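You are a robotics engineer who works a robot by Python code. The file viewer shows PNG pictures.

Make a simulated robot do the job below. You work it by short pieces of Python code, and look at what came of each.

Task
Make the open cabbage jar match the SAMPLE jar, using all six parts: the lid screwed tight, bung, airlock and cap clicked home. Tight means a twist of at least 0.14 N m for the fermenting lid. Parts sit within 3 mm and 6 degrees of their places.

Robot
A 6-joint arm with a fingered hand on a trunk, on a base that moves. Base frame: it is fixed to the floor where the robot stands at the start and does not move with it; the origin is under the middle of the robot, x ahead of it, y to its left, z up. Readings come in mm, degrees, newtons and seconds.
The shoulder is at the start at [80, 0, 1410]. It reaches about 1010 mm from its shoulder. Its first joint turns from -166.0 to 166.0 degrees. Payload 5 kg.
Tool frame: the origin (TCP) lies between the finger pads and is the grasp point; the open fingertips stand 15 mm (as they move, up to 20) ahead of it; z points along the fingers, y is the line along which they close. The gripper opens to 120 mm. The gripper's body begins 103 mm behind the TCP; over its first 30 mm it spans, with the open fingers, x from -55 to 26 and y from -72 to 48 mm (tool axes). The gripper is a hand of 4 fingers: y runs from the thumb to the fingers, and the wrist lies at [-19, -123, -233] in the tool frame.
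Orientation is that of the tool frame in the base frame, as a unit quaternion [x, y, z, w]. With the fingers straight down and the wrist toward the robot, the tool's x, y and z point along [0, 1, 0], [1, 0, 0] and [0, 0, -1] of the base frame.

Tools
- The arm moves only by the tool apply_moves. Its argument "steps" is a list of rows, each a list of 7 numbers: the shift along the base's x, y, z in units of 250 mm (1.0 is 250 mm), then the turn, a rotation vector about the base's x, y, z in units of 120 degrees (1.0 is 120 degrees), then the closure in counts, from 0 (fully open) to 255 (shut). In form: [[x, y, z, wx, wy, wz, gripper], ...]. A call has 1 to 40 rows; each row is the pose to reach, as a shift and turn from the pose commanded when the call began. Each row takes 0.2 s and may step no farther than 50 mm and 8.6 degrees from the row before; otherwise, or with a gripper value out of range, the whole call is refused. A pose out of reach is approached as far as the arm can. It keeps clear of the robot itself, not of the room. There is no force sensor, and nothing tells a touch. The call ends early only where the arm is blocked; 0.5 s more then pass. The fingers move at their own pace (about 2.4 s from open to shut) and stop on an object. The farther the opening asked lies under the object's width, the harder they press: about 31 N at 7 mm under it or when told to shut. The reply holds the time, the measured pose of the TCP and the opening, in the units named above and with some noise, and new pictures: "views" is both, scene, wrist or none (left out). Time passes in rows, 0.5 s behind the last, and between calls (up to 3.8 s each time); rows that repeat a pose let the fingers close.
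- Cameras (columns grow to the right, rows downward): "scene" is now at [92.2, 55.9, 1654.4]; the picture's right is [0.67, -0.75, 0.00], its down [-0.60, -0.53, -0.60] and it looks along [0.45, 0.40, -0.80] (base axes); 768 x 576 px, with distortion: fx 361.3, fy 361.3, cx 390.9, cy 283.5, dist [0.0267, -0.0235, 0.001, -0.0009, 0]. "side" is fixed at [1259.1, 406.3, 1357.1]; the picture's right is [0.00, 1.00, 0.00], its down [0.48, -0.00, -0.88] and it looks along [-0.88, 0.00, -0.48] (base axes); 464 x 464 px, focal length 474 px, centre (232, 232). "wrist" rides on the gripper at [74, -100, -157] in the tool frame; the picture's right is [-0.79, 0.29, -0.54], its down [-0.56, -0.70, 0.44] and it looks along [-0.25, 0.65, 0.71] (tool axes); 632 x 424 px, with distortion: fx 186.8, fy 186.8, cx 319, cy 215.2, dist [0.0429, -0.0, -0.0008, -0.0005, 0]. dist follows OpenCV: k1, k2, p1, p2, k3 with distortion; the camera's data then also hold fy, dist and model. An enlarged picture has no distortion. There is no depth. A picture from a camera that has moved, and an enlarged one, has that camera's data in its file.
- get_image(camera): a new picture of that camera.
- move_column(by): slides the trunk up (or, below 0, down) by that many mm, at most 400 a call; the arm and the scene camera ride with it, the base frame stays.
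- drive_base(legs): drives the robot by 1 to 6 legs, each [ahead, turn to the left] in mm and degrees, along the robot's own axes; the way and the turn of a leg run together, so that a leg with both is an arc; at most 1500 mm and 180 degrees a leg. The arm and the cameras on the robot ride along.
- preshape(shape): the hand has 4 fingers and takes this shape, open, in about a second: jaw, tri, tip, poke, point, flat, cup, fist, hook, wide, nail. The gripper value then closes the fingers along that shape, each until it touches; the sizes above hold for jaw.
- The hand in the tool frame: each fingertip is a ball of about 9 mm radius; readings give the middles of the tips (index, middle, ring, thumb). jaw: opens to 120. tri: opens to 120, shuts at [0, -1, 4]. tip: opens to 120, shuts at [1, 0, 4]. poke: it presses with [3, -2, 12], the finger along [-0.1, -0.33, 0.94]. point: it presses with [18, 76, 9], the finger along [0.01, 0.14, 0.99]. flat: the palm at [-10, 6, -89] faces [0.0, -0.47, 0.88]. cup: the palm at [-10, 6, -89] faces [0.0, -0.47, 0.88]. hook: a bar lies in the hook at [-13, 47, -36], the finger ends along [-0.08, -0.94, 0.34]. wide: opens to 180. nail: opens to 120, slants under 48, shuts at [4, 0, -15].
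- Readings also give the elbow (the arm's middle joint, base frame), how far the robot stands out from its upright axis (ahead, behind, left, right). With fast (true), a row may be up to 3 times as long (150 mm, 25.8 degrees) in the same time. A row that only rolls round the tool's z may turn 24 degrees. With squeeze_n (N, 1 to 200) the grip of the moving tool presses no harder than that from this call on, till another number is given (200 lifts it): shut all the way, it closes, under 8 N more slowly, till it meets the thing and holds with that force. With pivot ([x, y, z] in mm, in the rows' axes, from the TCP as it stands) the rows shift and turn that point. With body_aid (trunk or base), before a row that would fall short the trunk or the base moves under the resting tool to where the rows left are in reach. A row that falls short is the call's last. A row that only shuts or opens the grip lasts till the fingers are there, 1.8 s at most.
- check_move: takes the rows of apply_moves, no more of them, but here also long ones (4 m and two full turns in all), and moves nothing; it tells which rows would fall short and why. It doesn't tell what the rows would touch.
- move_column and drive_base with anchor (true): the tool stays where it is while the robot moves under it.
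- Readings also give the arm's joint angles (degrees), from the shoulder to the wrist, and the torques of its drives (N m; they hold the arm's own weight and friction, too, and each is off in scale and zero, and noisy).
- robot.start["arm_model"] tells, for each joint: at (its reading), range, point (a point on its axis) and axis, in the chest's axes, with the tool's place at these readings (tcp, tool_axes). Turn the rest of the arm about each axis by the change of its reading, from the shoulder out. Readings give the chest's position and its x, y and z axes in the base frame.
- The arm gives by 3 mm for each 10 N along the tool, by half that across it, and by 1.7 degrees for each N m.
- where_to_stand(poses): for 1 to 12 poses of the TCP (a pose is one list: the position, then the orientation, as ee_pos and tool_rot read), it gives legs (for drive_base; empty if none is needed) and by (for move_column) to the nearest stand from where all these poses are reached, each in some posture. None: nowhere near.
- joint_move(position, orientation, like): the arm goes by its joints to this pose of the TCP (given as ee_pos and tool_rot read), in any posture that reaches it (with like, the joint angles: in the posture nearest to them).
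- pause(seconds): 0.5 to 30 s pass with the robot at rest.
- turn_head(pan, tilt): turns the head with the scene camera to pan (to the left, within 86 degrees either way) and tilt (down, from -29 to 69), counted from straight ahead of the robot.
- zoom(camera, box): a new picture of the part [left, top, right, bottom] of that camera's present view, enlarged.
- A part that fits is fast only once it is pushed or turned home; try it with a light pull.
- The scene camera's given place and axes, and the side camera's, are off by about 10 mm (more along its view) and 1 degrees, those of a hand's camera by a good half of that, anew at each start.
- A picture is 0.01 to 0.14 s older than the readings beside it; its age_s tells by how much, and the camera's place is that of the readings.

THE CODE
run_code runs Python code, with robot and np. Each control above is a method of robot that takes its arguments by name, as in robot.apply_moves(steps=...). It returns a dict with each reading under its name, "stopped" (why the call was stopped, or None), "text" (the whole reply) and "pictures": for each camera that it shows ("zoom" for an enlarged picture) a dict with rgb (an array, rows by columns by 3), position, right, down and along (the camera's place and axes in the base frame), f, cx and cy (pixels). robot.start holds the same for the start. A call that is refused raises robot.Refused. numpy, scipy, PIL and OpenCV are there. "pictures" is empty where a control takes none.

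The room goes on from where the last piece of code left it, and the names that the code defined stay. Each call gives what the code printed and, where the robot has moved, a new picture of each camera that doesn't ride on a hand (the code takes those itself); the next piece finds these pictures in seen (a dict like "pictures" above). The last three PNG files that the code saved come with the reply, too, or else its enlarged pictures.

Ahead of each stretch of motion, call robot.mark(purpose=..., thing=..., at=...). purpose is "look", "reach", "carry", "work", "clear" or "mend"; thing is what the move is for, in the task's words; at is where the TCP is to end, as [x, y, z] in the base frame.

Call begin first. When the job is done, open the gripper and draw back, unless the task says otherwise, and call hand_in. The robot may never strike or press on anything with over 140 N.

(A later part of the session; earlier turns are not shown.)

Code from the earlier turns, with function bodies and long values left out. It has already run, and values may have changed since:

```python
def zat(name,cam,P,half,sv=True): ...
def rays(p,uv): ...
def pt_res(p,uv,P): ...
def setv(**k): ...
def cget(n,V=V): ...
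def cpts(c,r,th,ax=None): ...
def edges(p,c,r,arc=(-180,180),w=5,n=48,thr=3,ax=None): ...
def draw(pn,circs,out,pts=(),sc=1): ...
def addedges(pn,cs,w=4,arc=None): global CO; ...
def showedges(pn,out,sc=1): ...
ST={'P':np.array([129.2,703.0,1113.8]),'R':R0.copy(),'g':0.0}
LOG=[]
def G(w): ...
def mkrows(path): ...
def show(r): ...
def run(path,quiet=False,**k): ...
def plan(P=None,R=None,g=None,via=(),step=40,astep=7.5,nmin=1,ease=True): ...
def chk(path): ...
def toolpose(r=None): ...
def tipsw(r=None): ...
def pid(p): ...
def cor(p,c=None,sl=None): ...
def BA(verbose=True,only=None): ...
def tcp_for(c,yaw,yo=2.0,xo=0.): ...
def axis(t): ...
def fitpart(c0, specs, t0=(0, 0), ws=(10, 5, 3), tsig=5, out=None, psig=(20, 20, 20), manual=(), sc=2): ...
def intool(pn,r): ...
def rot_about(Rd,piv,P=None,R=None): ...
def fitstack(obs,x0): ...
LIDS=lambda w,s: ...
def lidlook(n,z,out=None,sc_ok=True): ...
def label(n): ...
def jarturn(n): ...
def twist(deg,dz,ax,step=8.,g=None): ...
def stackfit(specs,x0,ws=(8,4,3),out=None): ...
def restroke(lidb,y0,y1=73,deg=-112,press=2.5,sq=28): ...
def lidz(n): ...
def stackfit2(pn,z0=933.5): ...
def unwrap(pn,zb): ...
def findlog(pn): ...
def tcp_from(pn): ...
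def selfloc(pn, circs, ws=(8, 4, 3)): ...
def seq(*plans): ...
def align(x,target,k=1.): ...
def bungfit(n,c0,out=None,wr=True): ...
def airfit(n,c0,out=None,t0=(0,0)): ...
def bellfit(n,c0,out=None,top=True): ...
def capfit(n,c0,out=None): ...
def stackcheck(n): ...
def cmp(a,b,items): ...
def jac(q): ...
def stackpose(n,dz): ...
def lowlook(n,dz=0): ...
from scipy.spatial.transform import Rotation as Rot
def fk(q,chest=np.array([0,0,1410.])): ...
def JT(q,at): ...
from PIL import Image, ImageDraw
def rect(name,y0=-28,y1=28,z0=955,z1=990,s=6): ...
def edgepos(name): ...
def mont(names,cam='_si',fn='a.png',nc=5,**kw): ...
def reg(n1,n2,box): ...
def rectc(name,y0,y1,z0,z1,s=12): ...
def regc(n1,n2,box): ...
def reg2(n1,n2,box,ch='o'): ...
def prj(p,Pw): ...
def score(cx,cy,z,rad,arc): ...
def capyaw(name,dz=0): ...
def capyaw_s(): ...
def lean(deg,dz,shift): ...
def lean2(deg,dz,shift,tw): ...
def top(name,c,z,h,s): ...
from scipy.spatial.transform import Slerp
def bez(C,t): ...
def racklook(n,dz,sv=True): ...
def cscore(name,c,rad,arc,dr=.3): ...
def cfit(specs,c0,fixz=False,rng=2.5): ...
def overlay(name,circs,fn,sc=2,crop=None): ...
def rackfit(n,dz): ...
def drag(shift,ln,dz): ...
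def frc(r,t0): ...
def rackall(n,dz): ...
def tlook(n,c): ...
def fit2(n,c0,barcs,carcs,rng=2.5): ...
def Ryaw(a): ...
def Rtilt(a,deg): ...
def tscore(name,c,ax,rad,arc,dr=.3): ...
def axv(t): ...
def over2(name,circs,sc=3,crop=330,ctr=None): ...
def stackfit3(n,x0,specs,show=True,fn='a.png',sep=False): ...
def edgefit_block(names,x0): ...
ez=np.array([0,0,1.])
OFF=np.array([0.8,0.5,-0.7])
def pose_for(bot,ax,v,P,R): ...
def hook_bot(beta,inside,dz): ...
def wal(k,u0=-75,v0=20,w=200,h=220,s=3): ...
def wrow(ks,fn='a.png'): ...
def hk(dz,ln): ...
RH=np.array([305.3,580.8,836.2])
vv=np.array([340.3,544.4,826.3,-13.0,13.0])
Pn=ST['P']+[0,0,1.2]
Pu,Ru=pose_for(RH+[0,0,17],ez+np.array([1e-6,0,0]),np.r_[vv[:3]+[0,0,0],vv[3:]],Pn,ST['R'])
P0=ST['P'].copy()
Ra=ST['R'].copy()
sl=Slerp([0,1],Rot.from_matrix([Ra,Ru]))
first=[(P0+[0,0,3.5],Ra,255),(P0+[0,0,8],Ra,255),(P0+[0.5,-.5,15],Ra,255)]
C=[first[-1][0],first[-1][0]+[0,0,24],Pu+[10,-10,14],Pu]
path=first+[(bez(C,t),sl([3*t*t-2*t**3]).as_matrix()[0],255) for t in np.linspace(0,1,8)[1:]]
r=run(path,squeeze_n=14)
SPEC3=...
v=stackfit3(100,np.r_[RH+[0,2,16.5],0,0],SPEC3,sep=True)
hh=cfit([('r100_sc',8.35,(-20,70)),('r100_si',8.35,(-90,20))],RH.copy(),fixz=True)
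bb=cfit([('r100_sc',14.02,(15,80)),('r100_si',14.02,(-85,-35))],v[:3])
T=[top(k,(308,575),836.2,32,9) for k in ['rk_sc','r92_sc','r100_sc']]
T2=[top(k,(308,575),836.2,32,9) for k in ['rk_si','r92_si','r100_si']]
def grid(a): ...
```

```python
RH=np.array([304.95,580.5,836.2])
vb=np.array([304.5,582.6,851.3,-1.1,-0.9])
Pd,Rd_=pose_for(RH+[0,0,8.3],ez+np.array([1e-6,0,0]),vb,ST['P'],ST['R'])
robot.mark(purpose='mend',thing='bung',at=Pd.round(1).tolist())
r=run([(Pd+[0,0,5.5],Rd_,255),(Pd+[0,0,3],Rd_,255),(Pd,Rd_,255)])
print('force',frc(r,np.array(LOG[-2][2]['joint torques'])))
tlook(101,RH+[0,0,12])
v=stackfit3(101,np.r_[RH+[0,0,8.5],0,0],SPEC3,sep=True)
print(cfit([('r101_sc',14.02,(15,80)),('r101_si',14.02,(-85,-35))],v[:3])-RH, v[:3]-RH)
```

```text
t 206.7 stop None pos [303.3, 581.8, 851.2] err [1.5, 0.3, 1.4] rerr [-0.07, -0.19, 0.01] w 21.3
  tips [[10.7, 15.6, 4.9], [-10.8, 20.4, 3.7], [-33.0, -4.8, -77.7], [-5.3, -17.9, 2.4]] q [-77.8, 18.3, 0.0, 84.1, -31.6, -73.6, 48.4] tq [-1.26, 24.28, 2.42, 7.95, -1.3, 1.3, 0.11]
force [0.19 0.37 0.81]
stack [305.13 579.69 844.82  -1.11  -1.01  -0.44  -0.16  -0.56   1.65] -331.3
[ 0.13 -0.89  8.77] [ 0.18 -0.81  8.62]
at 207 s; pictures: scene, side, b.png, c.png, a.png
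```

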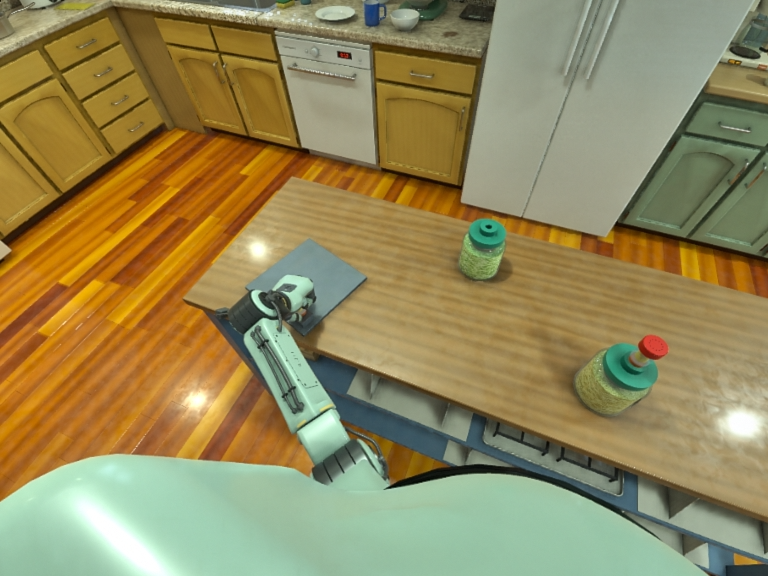

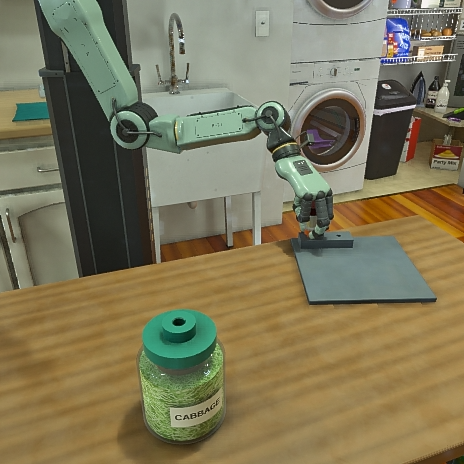

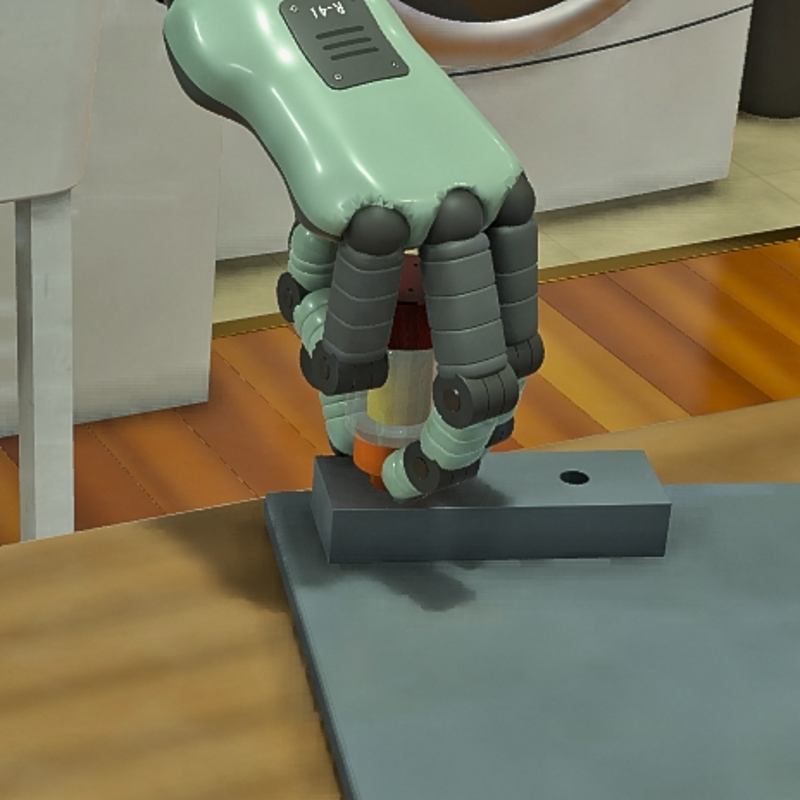

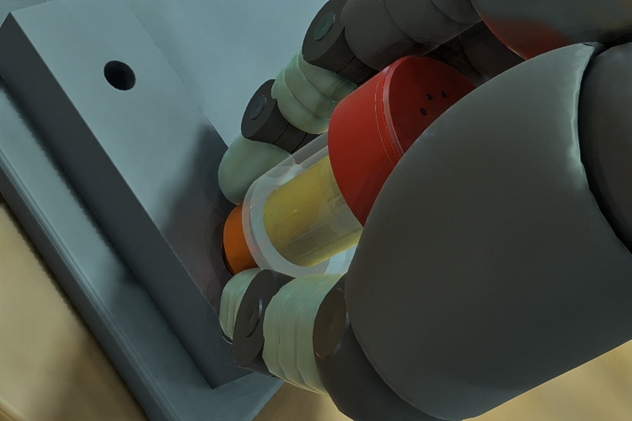

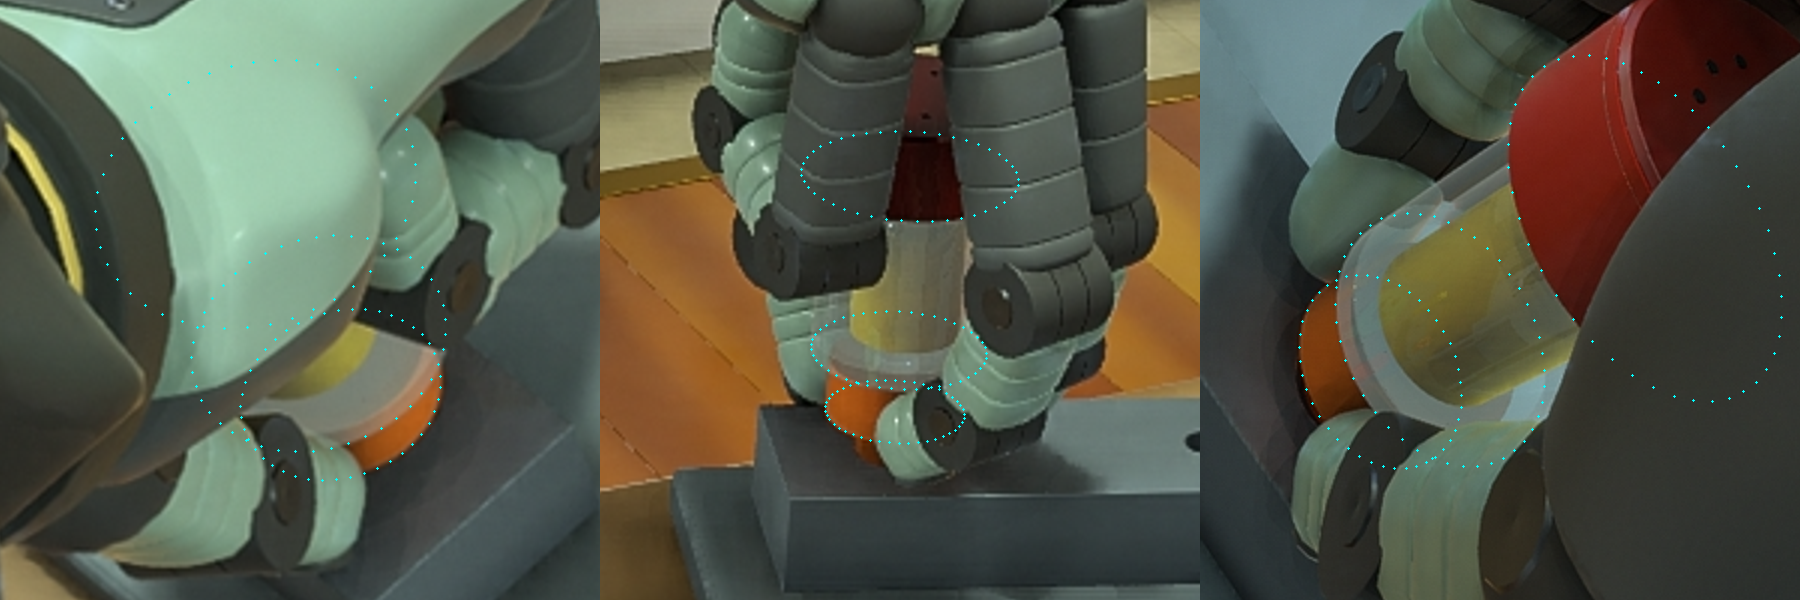

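```python
tlook(102,RH+[0,0,10])
```

```text
at 207 s; pictures: a.png, b.png, c.png
```

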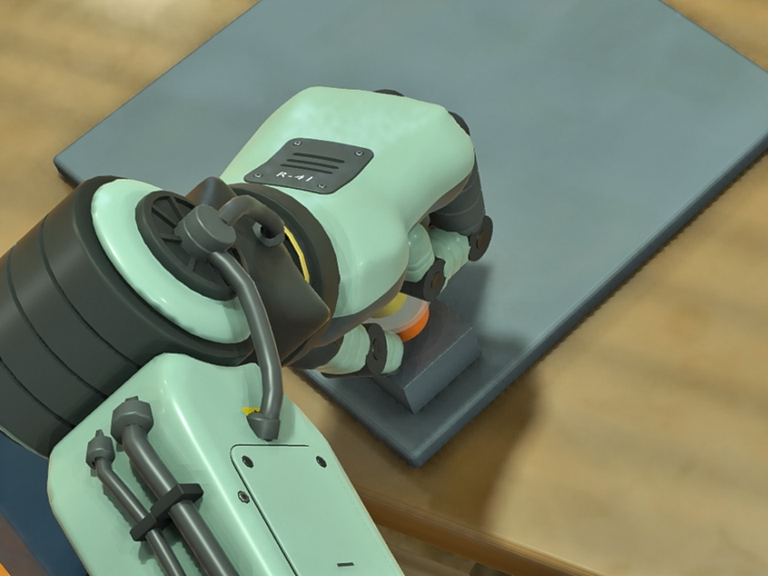

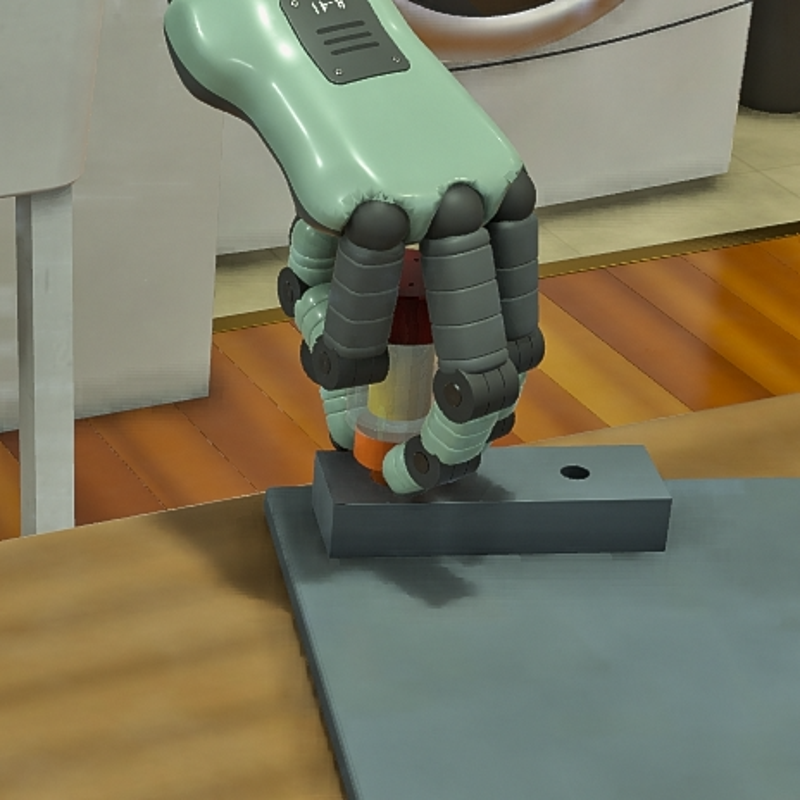

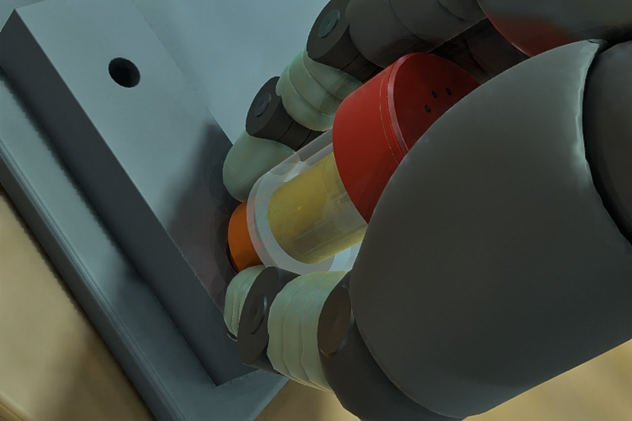

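```python
AH0=np.array([302.0,645.3,836.2])
zat('ah_si','side',AH0,25,False); zat('ah_w','wrist',AH0,40,False)
for rad in [5.0,5.3,5.6,5.9]:
    a=cfit([('ah_si',rad,(0,360))],AH0,fixz=True); b=cfit([('ah_w',rad,(0,360))],AH0,fixz=True)
    print(rad,a,cscore('ah_si',a,rad,(0,360)),b,cscore('ah_w',b,rad,(0,360)))
t1=top('ah_si',AH0,836.2,15,16); t2=top('ah_w',AH0,836.2,15,16)
Image.fromarray(np.hstack([t1,t2])).save('a.png')
print(SPEC3)
v=stackfit3(102,np.r_[RH+[0.15,-0.85,8.7],0,0],SPEC3,fn='b.png',sep=True)
```

```text
5.0 [302.47 645.47 836.2 ] 58.270855366592535 [300.75 645.   836.2 ] 60.0
5.3 [302.6  645.47 836.2 ] 57.63964719625073 [300.75 645.   836.2 ] 60.0
5.6 [302.41 645.46 836.2 ] 45.78642100850486 [300.81 645.07 836.2 ] 51.568572388253735
5.9 [301.81 644.97 836.2 ] 29.210206672351827 [300.8  646.12 836.2 ] 26.920783700961934
[('sc', 0, 14.02, (15, 80)), ('sc', 12.38, 17.6, (10, 70)), ('si', 0, 14.02, (-85, -35)), ('si', 12.38, 17.6, (-85, -10)), ('si', 51.3, 21.4, (-15, 15)), ('w', 0, 14.02, (-60, 5)), ('w', 12.38, 17.6, (-70, 10)), ('w', 51.3, 21.4, (-75, 15))]
stack [305.26 579.74 844.74  -1.16  -1.01  -0.56  -0.24  -0.48   1.73] -330.6
at 207 s; pictures: a.png, b.png
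```

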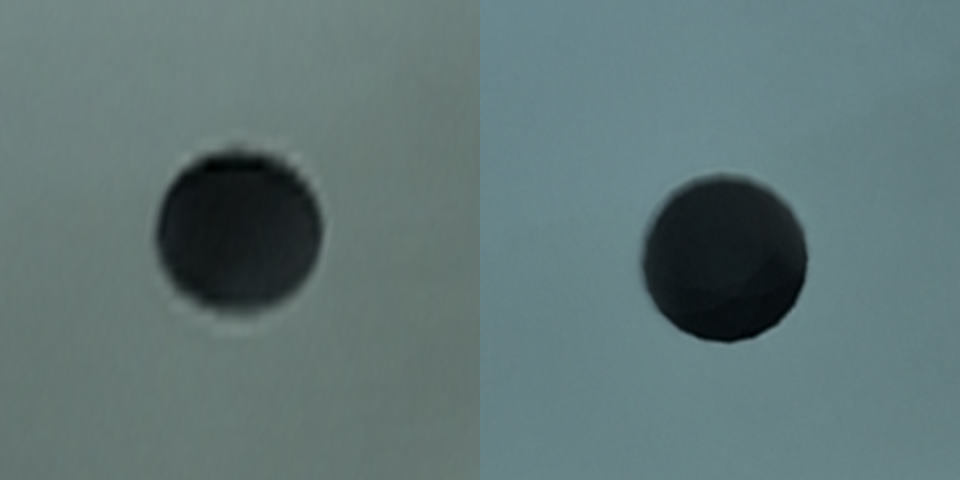

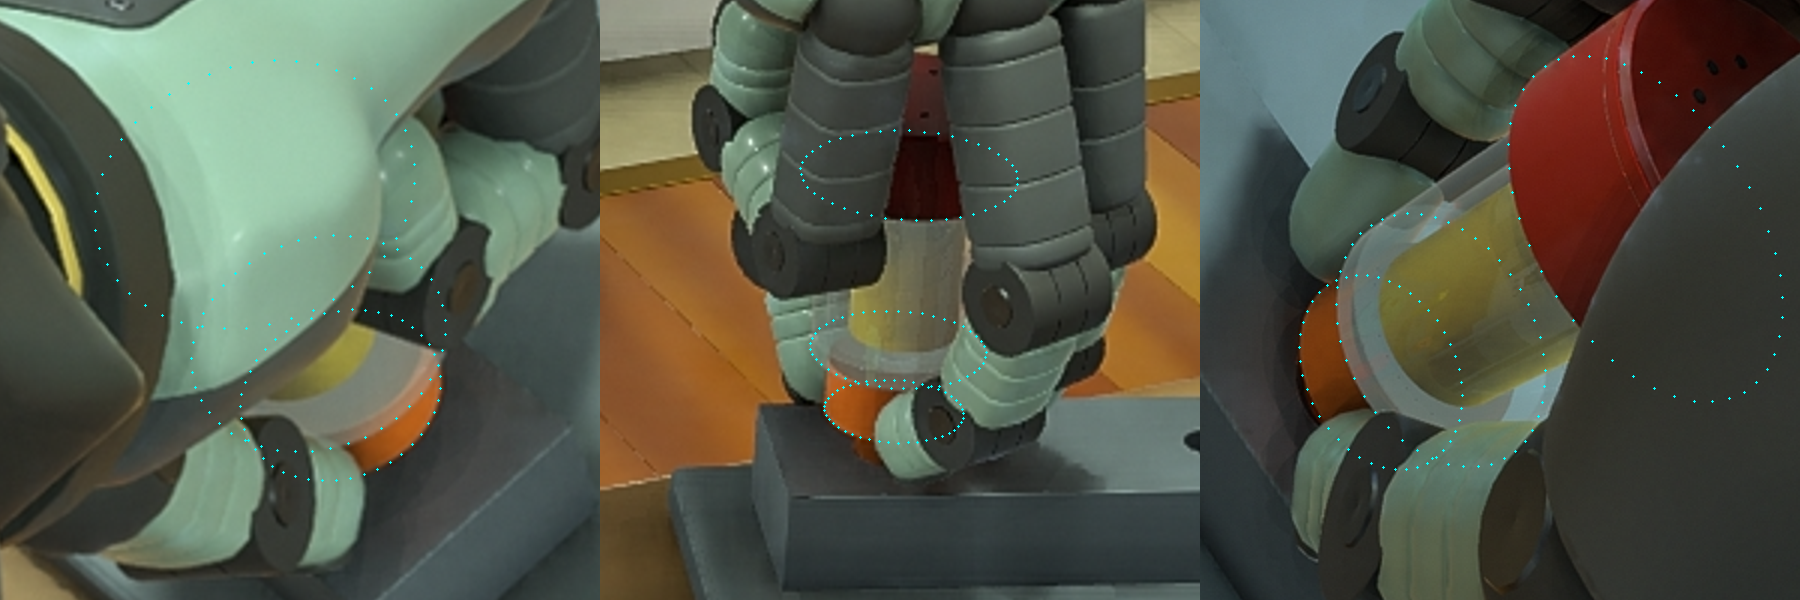

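```python
P0,R0_=ST['P'].copy(),ST['R'].copy()
Rg=Rtilt(30,2)
# low grip on airlock: stack axis at tool (-0.5,1.5)
Pg=np.r_[RH[:2],836.2+26.5+1.6]-Rg@np.array([-0.5,1.5,0])-OFF
print(Pg)
robot.mark(purpose='mend',thing='bung and airlock',at=[float(x) for x in Pg])
sl=Slerp([0,1],Rot.from_matrix([R0_,Rg]))
Pa=P0+[0,0.5,0]
path=[(Pa,R0_,G(25)),(Pa,R0_,G(29)),(Pa+[0,0,.4],R0_,G(33)),(Pa+[0,0,.8],R0_,G(37)),(Pa+[0,0,1.2],R0_,G(41)),(Pa+[0,0,1.6],R0_,G(46))]
for t in [.35,.7,1]:
    path.append((Pa+(Pg-Pa)*t,sl(t).as_matrix(),G(46)))
r=run(path,squeeze_n=10)
tlook(103,RH+[0,0,10])
```

```text
[302.6  579.68 864.95]
t 210.2 stop None pos [303.1, 579.8, 864.7] err [0.5, 0.1, -0.2] rerr [-0.18, -0.06, 0.09] w 45.1
  tips [[12.3, 30.3, 4.5], [-11.4, 32.7, 5.0], [-32.8, -8.5, -65.9], [-0.9, -33.1, 2.7]] q [-76.5, 19.9, 0.0, 85.6, -27.9, -78.0, 45.5] tq [-0.89, 24.25, 2.41, 8.72, -1.14, 1.34, 0.12]
at 210 s; pictures: scene, side, a.png, b.png, c.png
```

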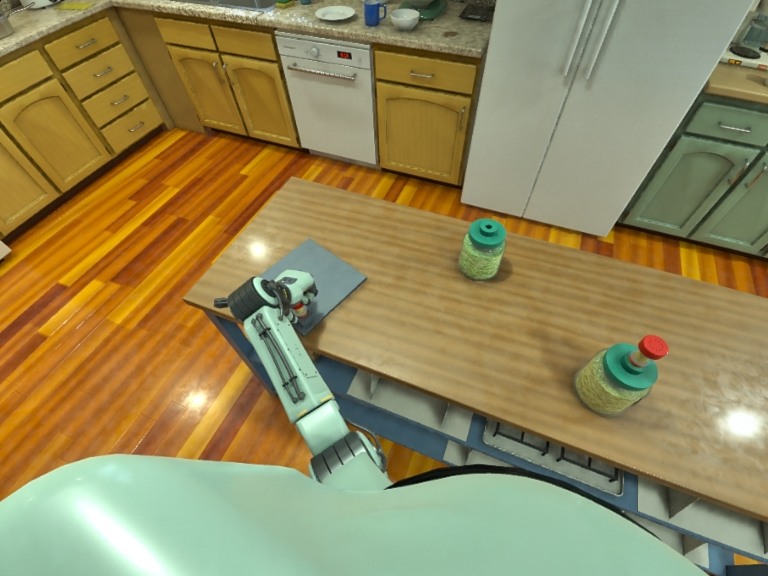

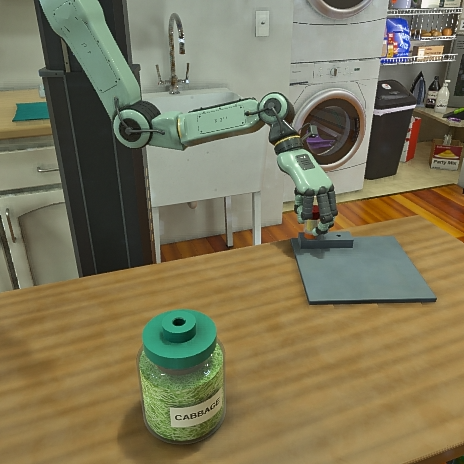

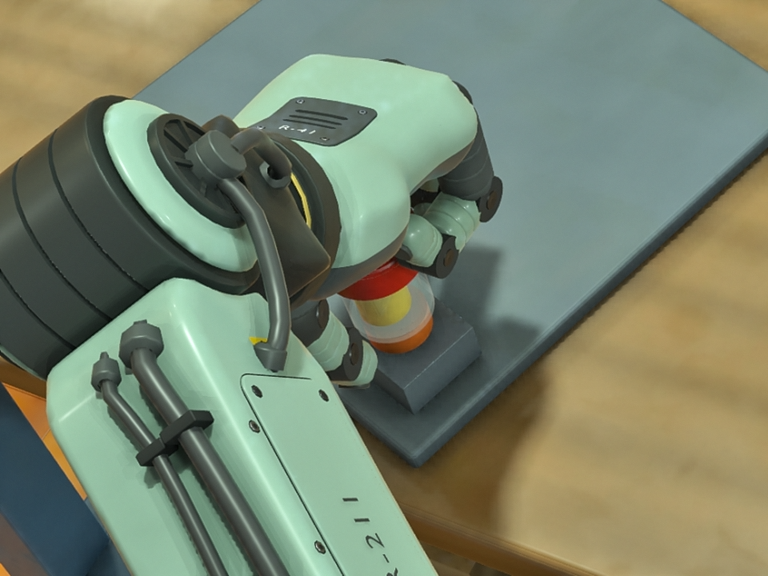

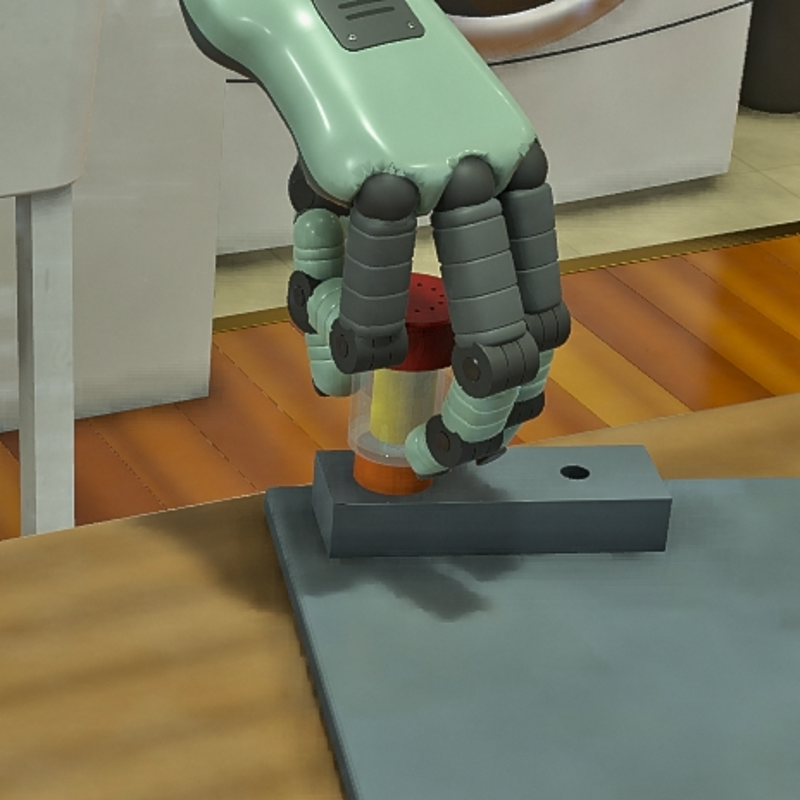

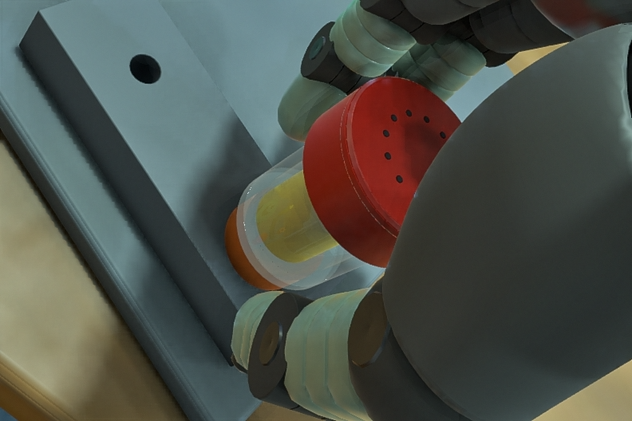

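```python
SPEC4=[('sc', 0, 14.02, (0, 80)), ('sc', 12.38, 17.6, (0, 70)),('sc',51.3,21.4,(0,40)), ('si', 0, 14.02, (-85, 30)), ('si', 12.38, 17.6, (-85, -10)), ('si', 51.3, 21.4, (-5, 25)), ('w', 0, 14.02, (-60, 30)), ('w', 12.38, 17.6, (-70, 50)), ('w', 51.3, 21.4, (-75, 40))]
v103=stackfit3(103,np.r_[RH,0,0],SPEC4,fn='b.png',sep=True)
P,R=tcp_from('w103'); print(P, R.T@(v103[:3]+axv(v103[3:5])*24-(ST['P']+OFF)))
```

```text
stack [305.66 580.31 836.36   0.08   0.22   0.4   -0.37   0.61   1.33] -436.5
[303.31 580.37 865.3 ] [-0.95  1.95  3.96]
at 210 s; pictures: b.png
```

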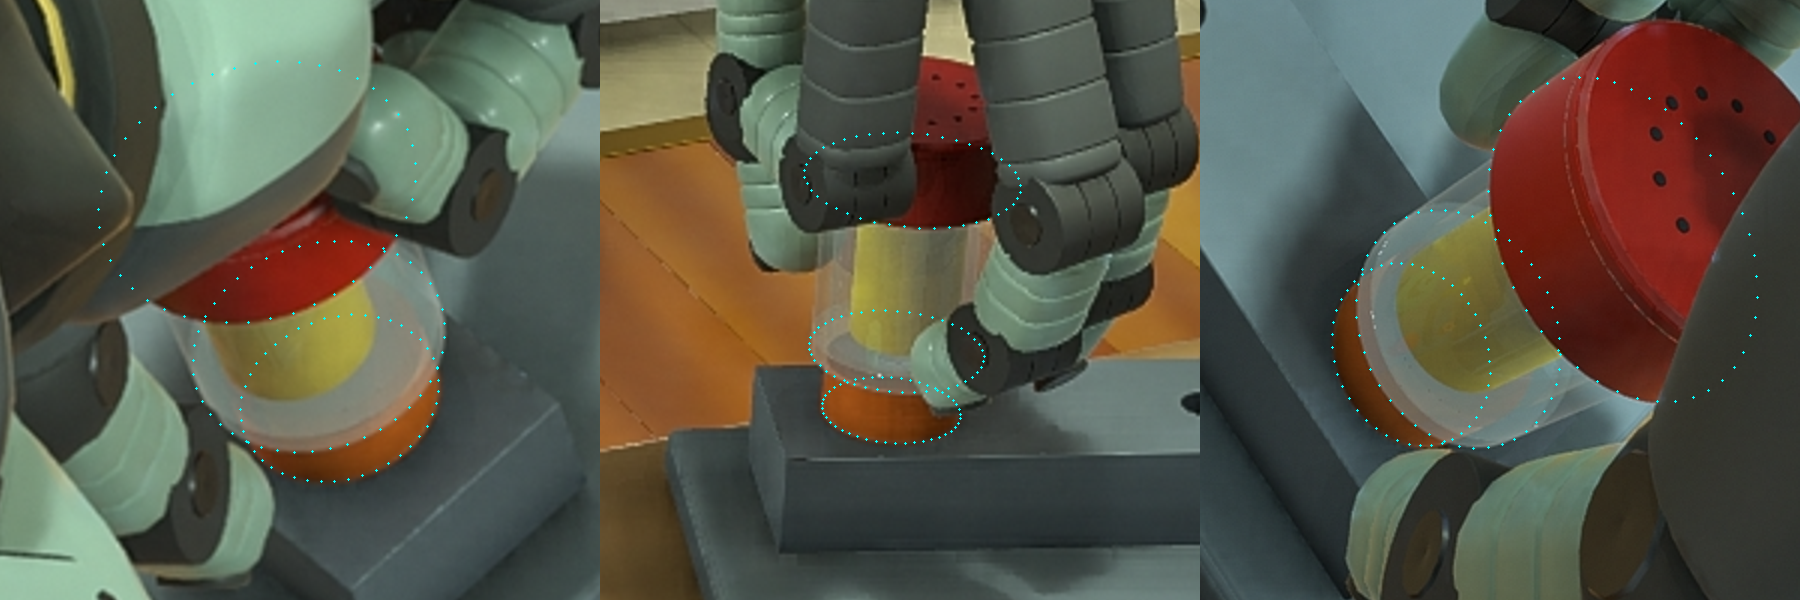

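```python
Pg2=ST['P']+[0.5,-0.15,1.0]
AH=np.array([302.3,645.4,836.2])
d=np.r_[AH[:2]-v103[:2],0]
Ph=Pg2+d+[0,0,12]
robot.mark(purpose='mend',thing='airlock',at=[float(x) for x in Ph])
path=[(Pg2,Rg,G(40)),(Pg2,Rg,255),(Pg2+[0,0,2],Rg,255),(Pg2+[0,0,8],Rg,255),(Pg2+[0,0,17],Rg,255),(Pg2+[0,0,26],Rg,255)]
C_=[Pg2+[0,0,26],Pg2+[0,5,38],Ph+[0,0,30],Ph]
for t in np.linspace(0,1,7)[1:]:
    s=t if t<.5 else t+ (1-t)*(t-.5)*0.6
    path.append((bez(C_,s),Rg,255))
r=run(path,squeeze_n=12)
tlook(104,AH+[0,0,10])
```

```text
t 214.1 stop None pos [299.4, 646.0, 877.4] err [-0.3, 1.4, -0.5] rerr [-0.28, -0.01, 0.09] w 24.5
  tips [[12.5, 19.3, 5.3], [-12.4, 21.6, 4.9], [-33.5, -4.9, -78.0], [-0.1, -24.2, 3.2]] q [-78.4, 29.7, 0.0, 72.0, -29.1, -75.7, 49.0] tq [-1.16, 28.57, 2.16, 8.95, -1.39, 1.48, 0.19]
at 214 s; pictures: scene, side, a.png, b.png, c.png
```

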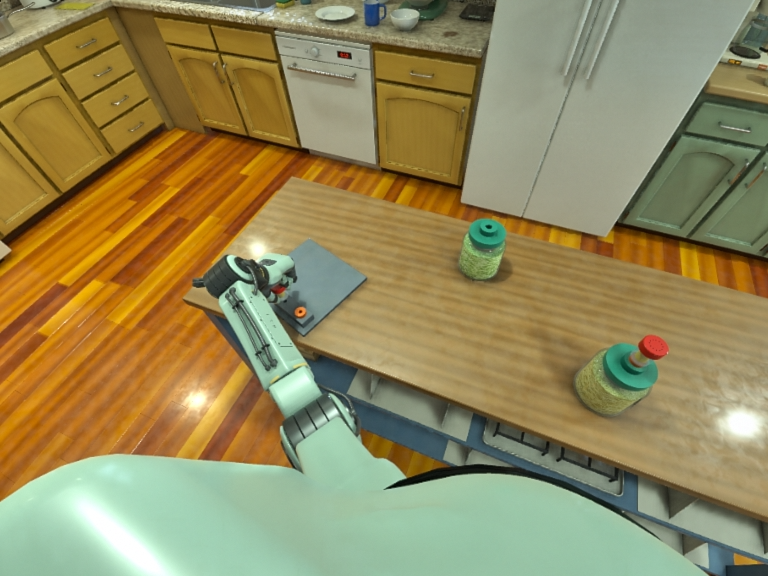

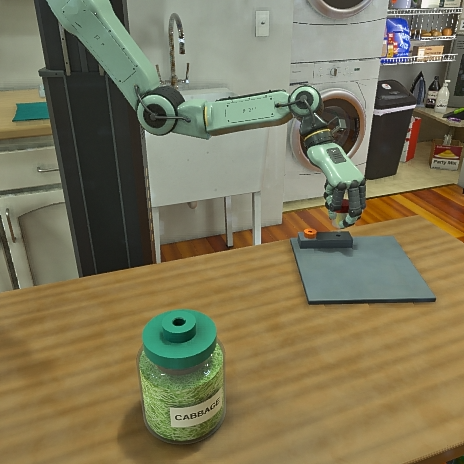

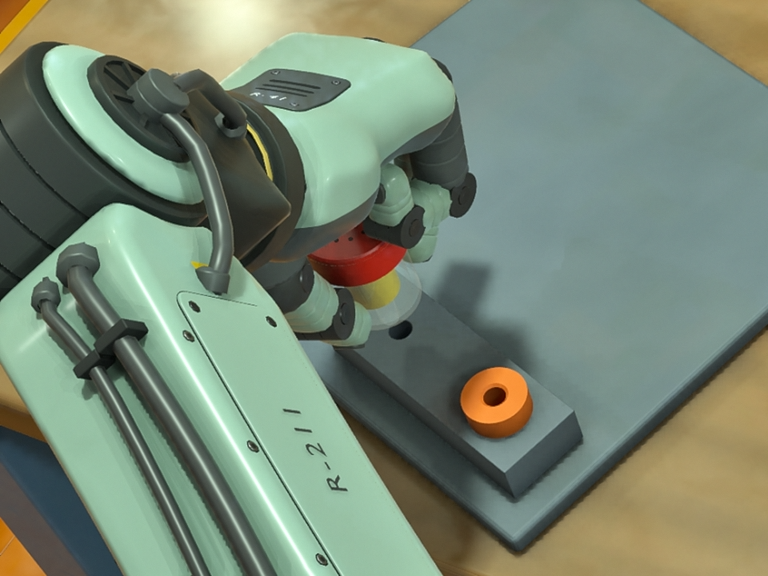

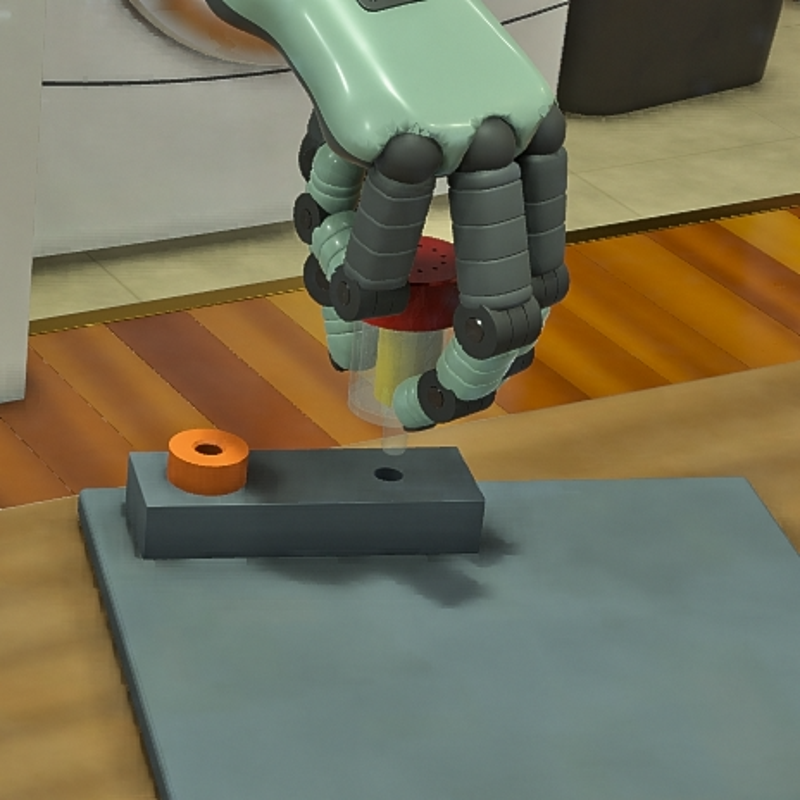

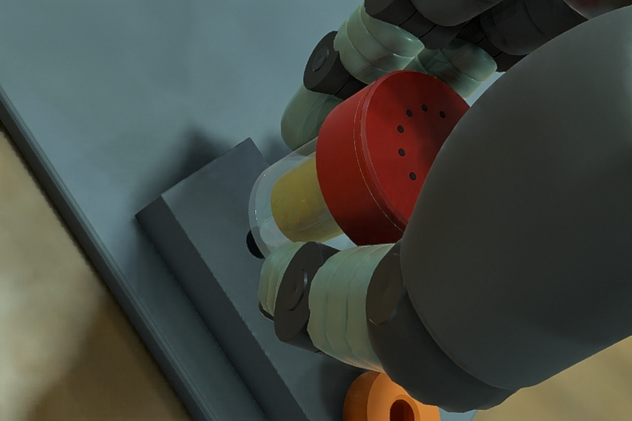

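```python
SPEC5=[('sc', 12.38, 17.6, (0, 75)),('sc',51.3,21.4,(-30,60)), ('si', 12.38, 17.6, (-85, -10)), ('si', 51.3, 21.4, (-30, 25)), ('w', 12.38, 17.6, (-75, 10)), ('w', 51.3, 21.4, (-75, 30))]
v104=stackfit3(104,np.r_[302.5,646.2,836.2+13.3,0,0],SPEC5,fn='b.png')
ax=axv(v104[3:5]); tip=v104[:3]+ax*(12.38-18.6); print('tip',tip)
zat('ah2_si','side',AH+[0,0,10],25,False); zat('ah2_sc','scene',AH+[0,0,10],30,False)
print(cfit([('ah2_si',5.2,(0,360))],AH,fixz=True),cfit([('ah2_sc',5.2,(-120,120))],AH,fixz=True),cfit([('ah2_si',5.2,(0,360)),('ah2_sc',5.2,(-120,120))],AH))
a=over2('ah2_si',[(tip,ax,4.3),(AH,np.array([0,0,1.]),5.2),(v104[:3]+ax*12.38,ax,17.6)],sc=2,crop=300,ctr=tip); b=over2('ah2_sc',[(tip,ax,4.3),(AH,np.array([0,0,1.]),5.2),(v104[:3]+ax*12.38,ax,17.6)],sc=2,crop=300,ctr=tip)
Image.fromarray(np.hstack([a,b])).save('a.png')
```

```text
stack [299.7  645.52 850.72  -0.43  -1.12  -0.32   0.96  -0.12   2.4 ] -271.7
tip [299.74 645.64 844.51]
[302.01 644.48 836.2 ] [301.63 644.05 836.2 ] [301.73 644.51 836.03]
at 214 s; pictures: b.png, a.png
```

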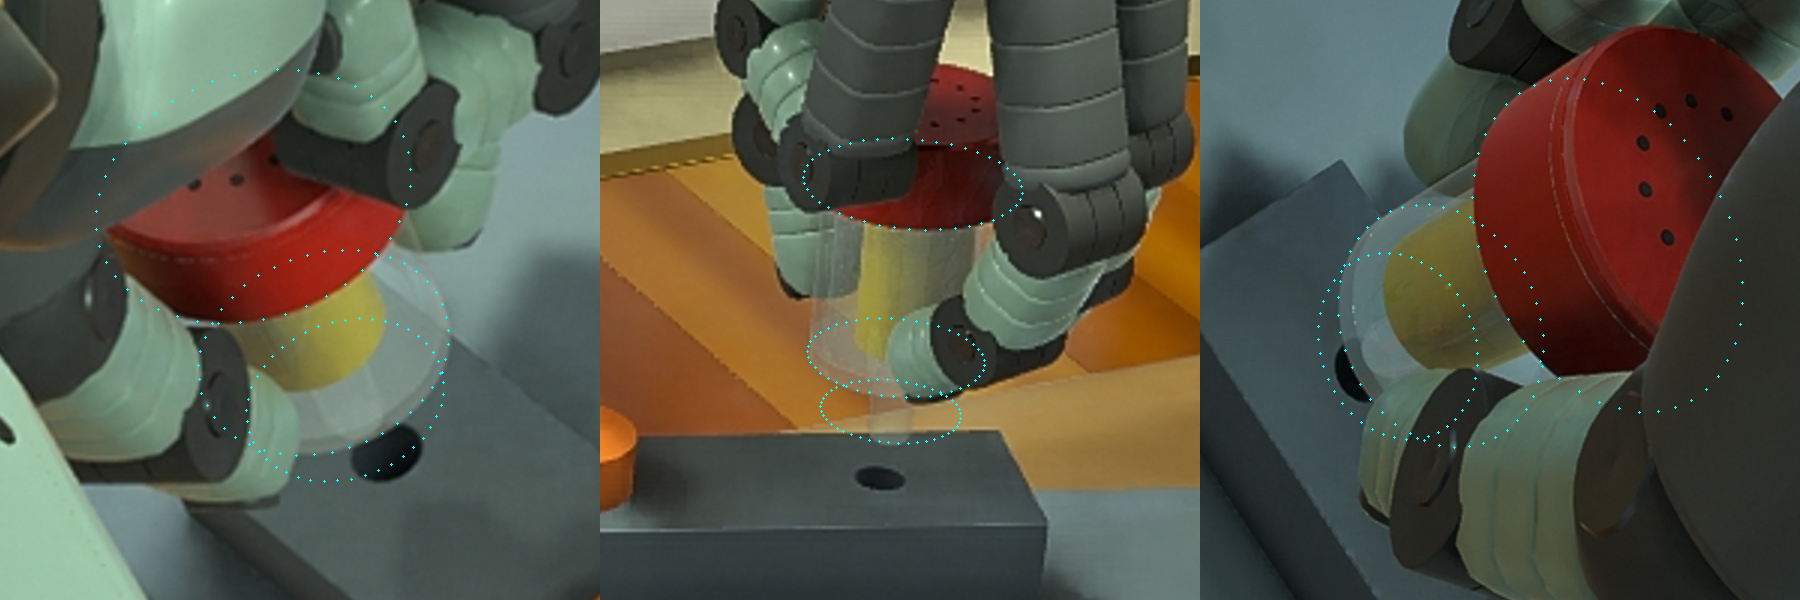

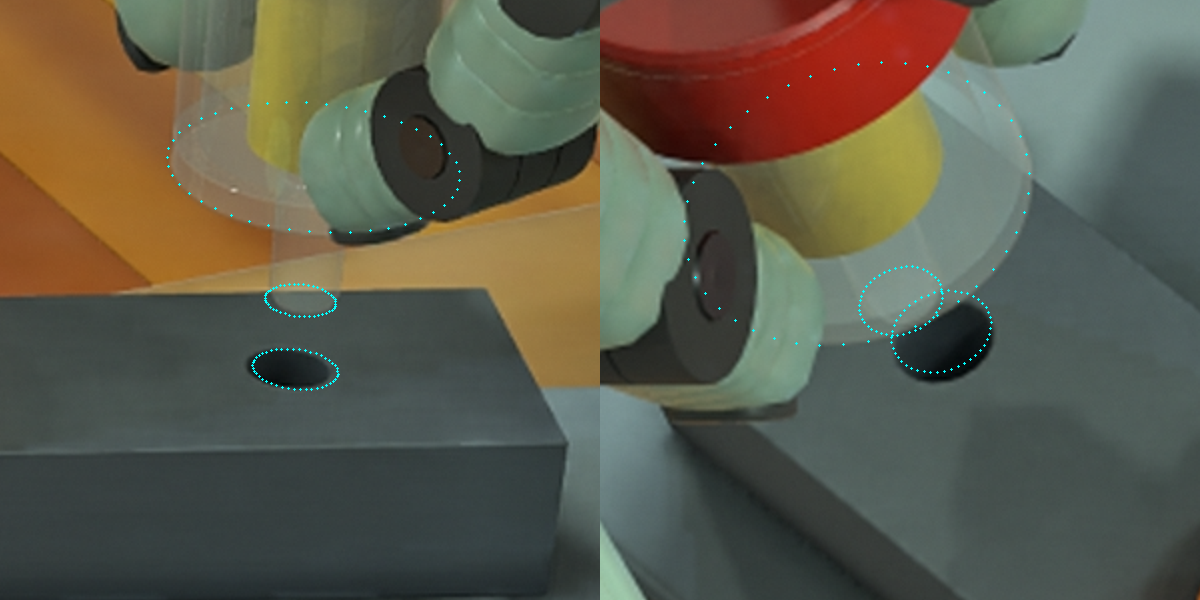

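```python
AH=np.array([301.75,644.5,836.2])
tipn=np.array([300.0,646.15,844.5])
P1,R1=align(np.r_[tipn,-0.5,-1.2],AH+[0,0,3.0])
robot.mark(purpose='mend',thing='airlock',at=[float(x) for x in P1+[0,0,-21]])
path=[(P1+[0,0,2],R1,255),(P1,R1,255),(P1+[0,0,-2.0],R1,255)]
r=run(path)
tlook(105,AH+[0,0,10])
v105=stackfit3(105,np.r_[AH+[0,0,7.2],0,0],SPEC5,fn='b.png')
ax=axv(v105[3:5]); tip=v105[:3]+ax*(12.38-18.6); print('tip',tip)
zat('ah3_si','side',AH+[0,0,10],25,False); zat('ah3_sc','scene',AH+[0,0,10],30,False)
a=over2('ah3_si',[(tip,ax,4.3),(v105[:3]+ax*12.38,ax,17.6)],sc=2,crop=300,ctr=tip); b=over2('ah3_sc',[(tip,ax,4.3),(v105[:3]+ax*12.38,ax,17.6)],sc=2,crop=300,ctr=tip)
Image.fromarray(np.hstack([a,b])).save('a.png')
```

```text
t 215.3 stop None pos [302.7, 644.6, 869.9] err [0.9, 0.9, -0.8] rerr [-0.13, -0.03, 0.14] w 24.5
  tips [[12.5, 19.3, 5.3], [-12.4, 21.6, 4.9], [-33.5, -4.9, -78.0], [-0.1, -24.2, 3.2]] q [-78.1, 30.2, 0.0, 70.4, -28.8, -75.4, 48.7] tq [-1.32, 29.4, 2.28, 8.24, -1.42, 1.31, 0.2]
stack [302.53 643.3  843.05  -0.26  -0.24   0.07   0.25  -0.02   3.18] -290.6
tip [302.56 643.33 836.83]
at 215 s; pictures: scene, side, c.png, b.png, a.png
```

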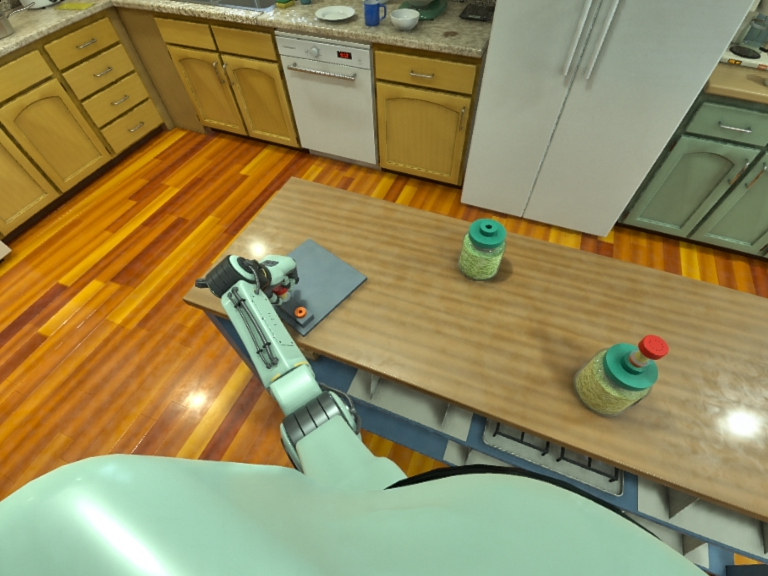

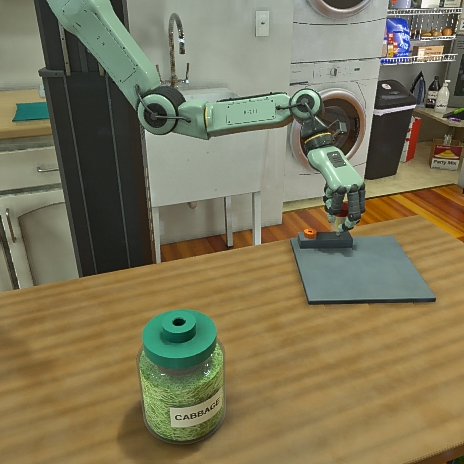

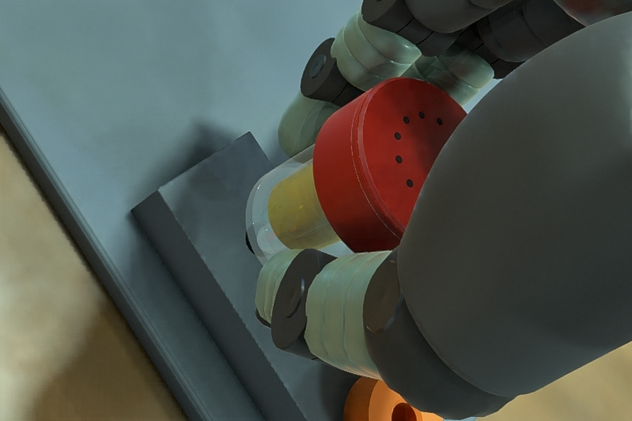

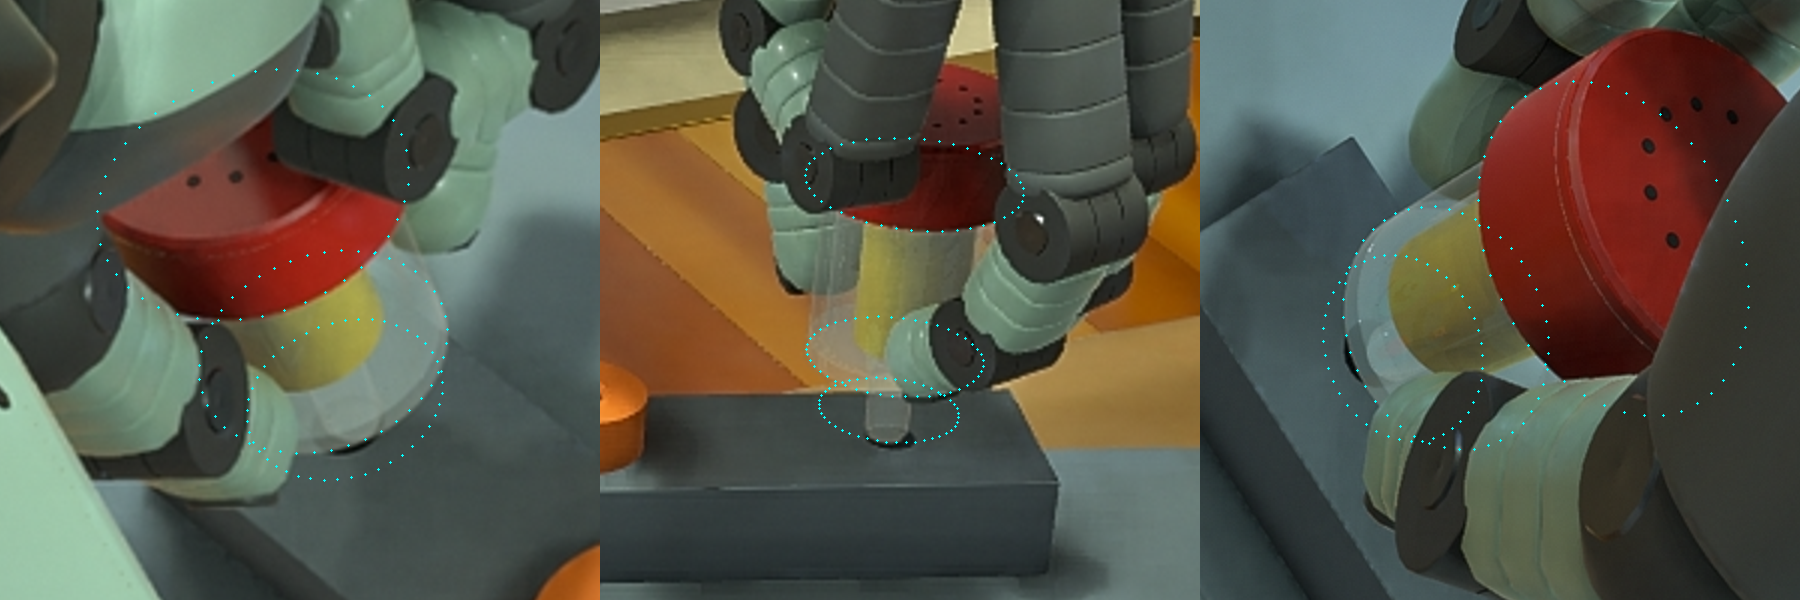

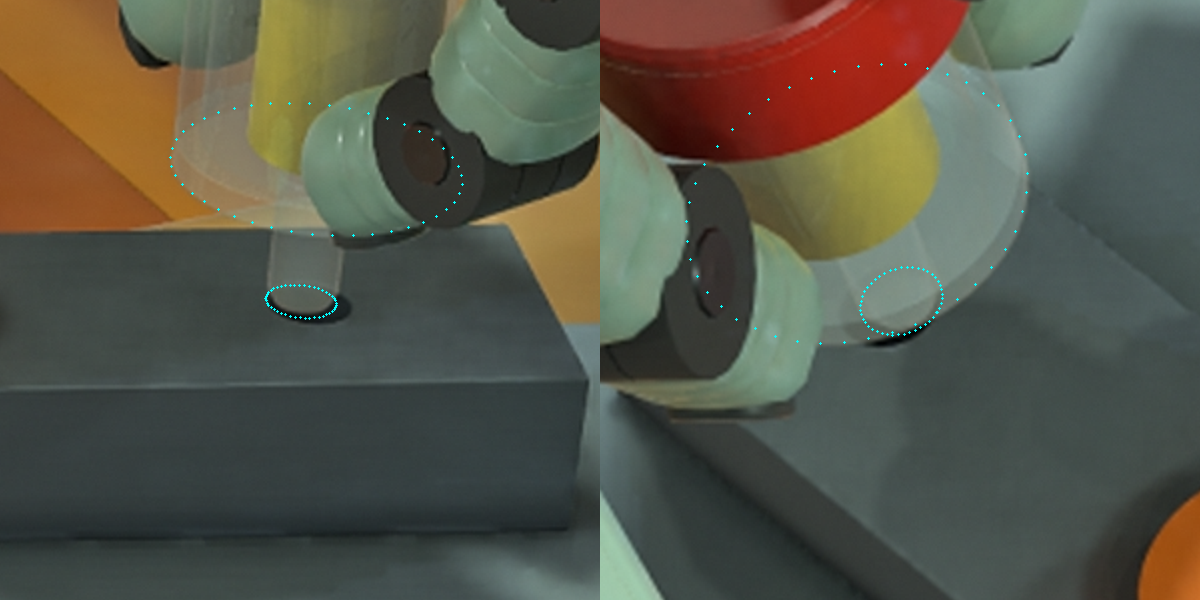

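```python
P2=ST['P']+[-0.6,0.8,0]; R1=ST['R']
r=run([(P2,R1,255),(P2+[0,0,-1.5],R1,255),(P2+[0,0,-4.5],R1,255)])
tlook(106,AH+[0,0,10])
v106=stackfit3(106,np.r_[AH+[0,0,2.4],0,0],SPEC5,fn='b.png')
ax=axv(v106[3:5]); tip=v106[:3]+ax*(12.38-18.6); print('tip',tip)
zat('ah3_si','side',AH+[0,0,10],25,False); zat('ah3_sc','scene',AH+[0,0,10],30,False)
a=over2('ah3_si',[(tip,ax,4.3),(v106[:3]+ax*12.38,ax,17.6)],sc=2,crop=300,ctr=tip); b=over2('ah3_sc',[(tip,ax,4.3),(v106[:3]+ax*12.38,ax,17.6)],sc=2,crop=300,ctr=tip)
Image.fromarray(np.hstack([a,b])).save('a.png')
# bung in the rack
zat('bg_si','side',RH+[0,0,10],25,False); zat('bg_sc','scene',RH+[0,0,10],30,False)
cb=cfit([('bg_si',14.02,(0,360)),('bg_sc',14.02,(60,300)),('bg_sc',4.75,(0,360))],RH+[0,-0.5,12]); print('bung top',cb)
a=over2('bg_si',[(cb,np.array([0,0,1.]),14.02),(cb-[0,0,12],np.array([0,0,1.]),14.02)],sc=2,crop=300,ctr=cb); b=over2('bg_sc',[(cb,np.array([0,0,1.]),14.02),(cb-[0,0,12],np.array([0,0,1.]),14.02)],sc=2,crop=300,ctr=cb)
Image.fromarray(np.hstack([a,b])).save('c.png')
```

```text
t 216.3 stop None pos [301.5, 644.1, 866.0] err [0.3, -0.4, -0.2] rerr [-0.13, -0.03, 0.14] w 24.5
  tips [[12.5, 19.3, 5.3], [-12.4, 21.6, 4.9], [-33.5, -4.9, -78.0], [-0.1, -24.2, 3.2]] q [-78.1, 30.1, 0.0, 69.7, -28.9, -74.8, 49.2] tq [-1.33, 29.29, 2.23, 7.96, -1.36, 1.34, 0.19]
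stack [301.57 643.76 838.88   0.12  -0.85  -0.21   0.28   0.37   1.69] -307.0
tip [301.56 643.85 832.66]
bung top [304.17 579.02 847.98]
at 216 s; pictures: scene, side, b.png, a.png, c.png
```

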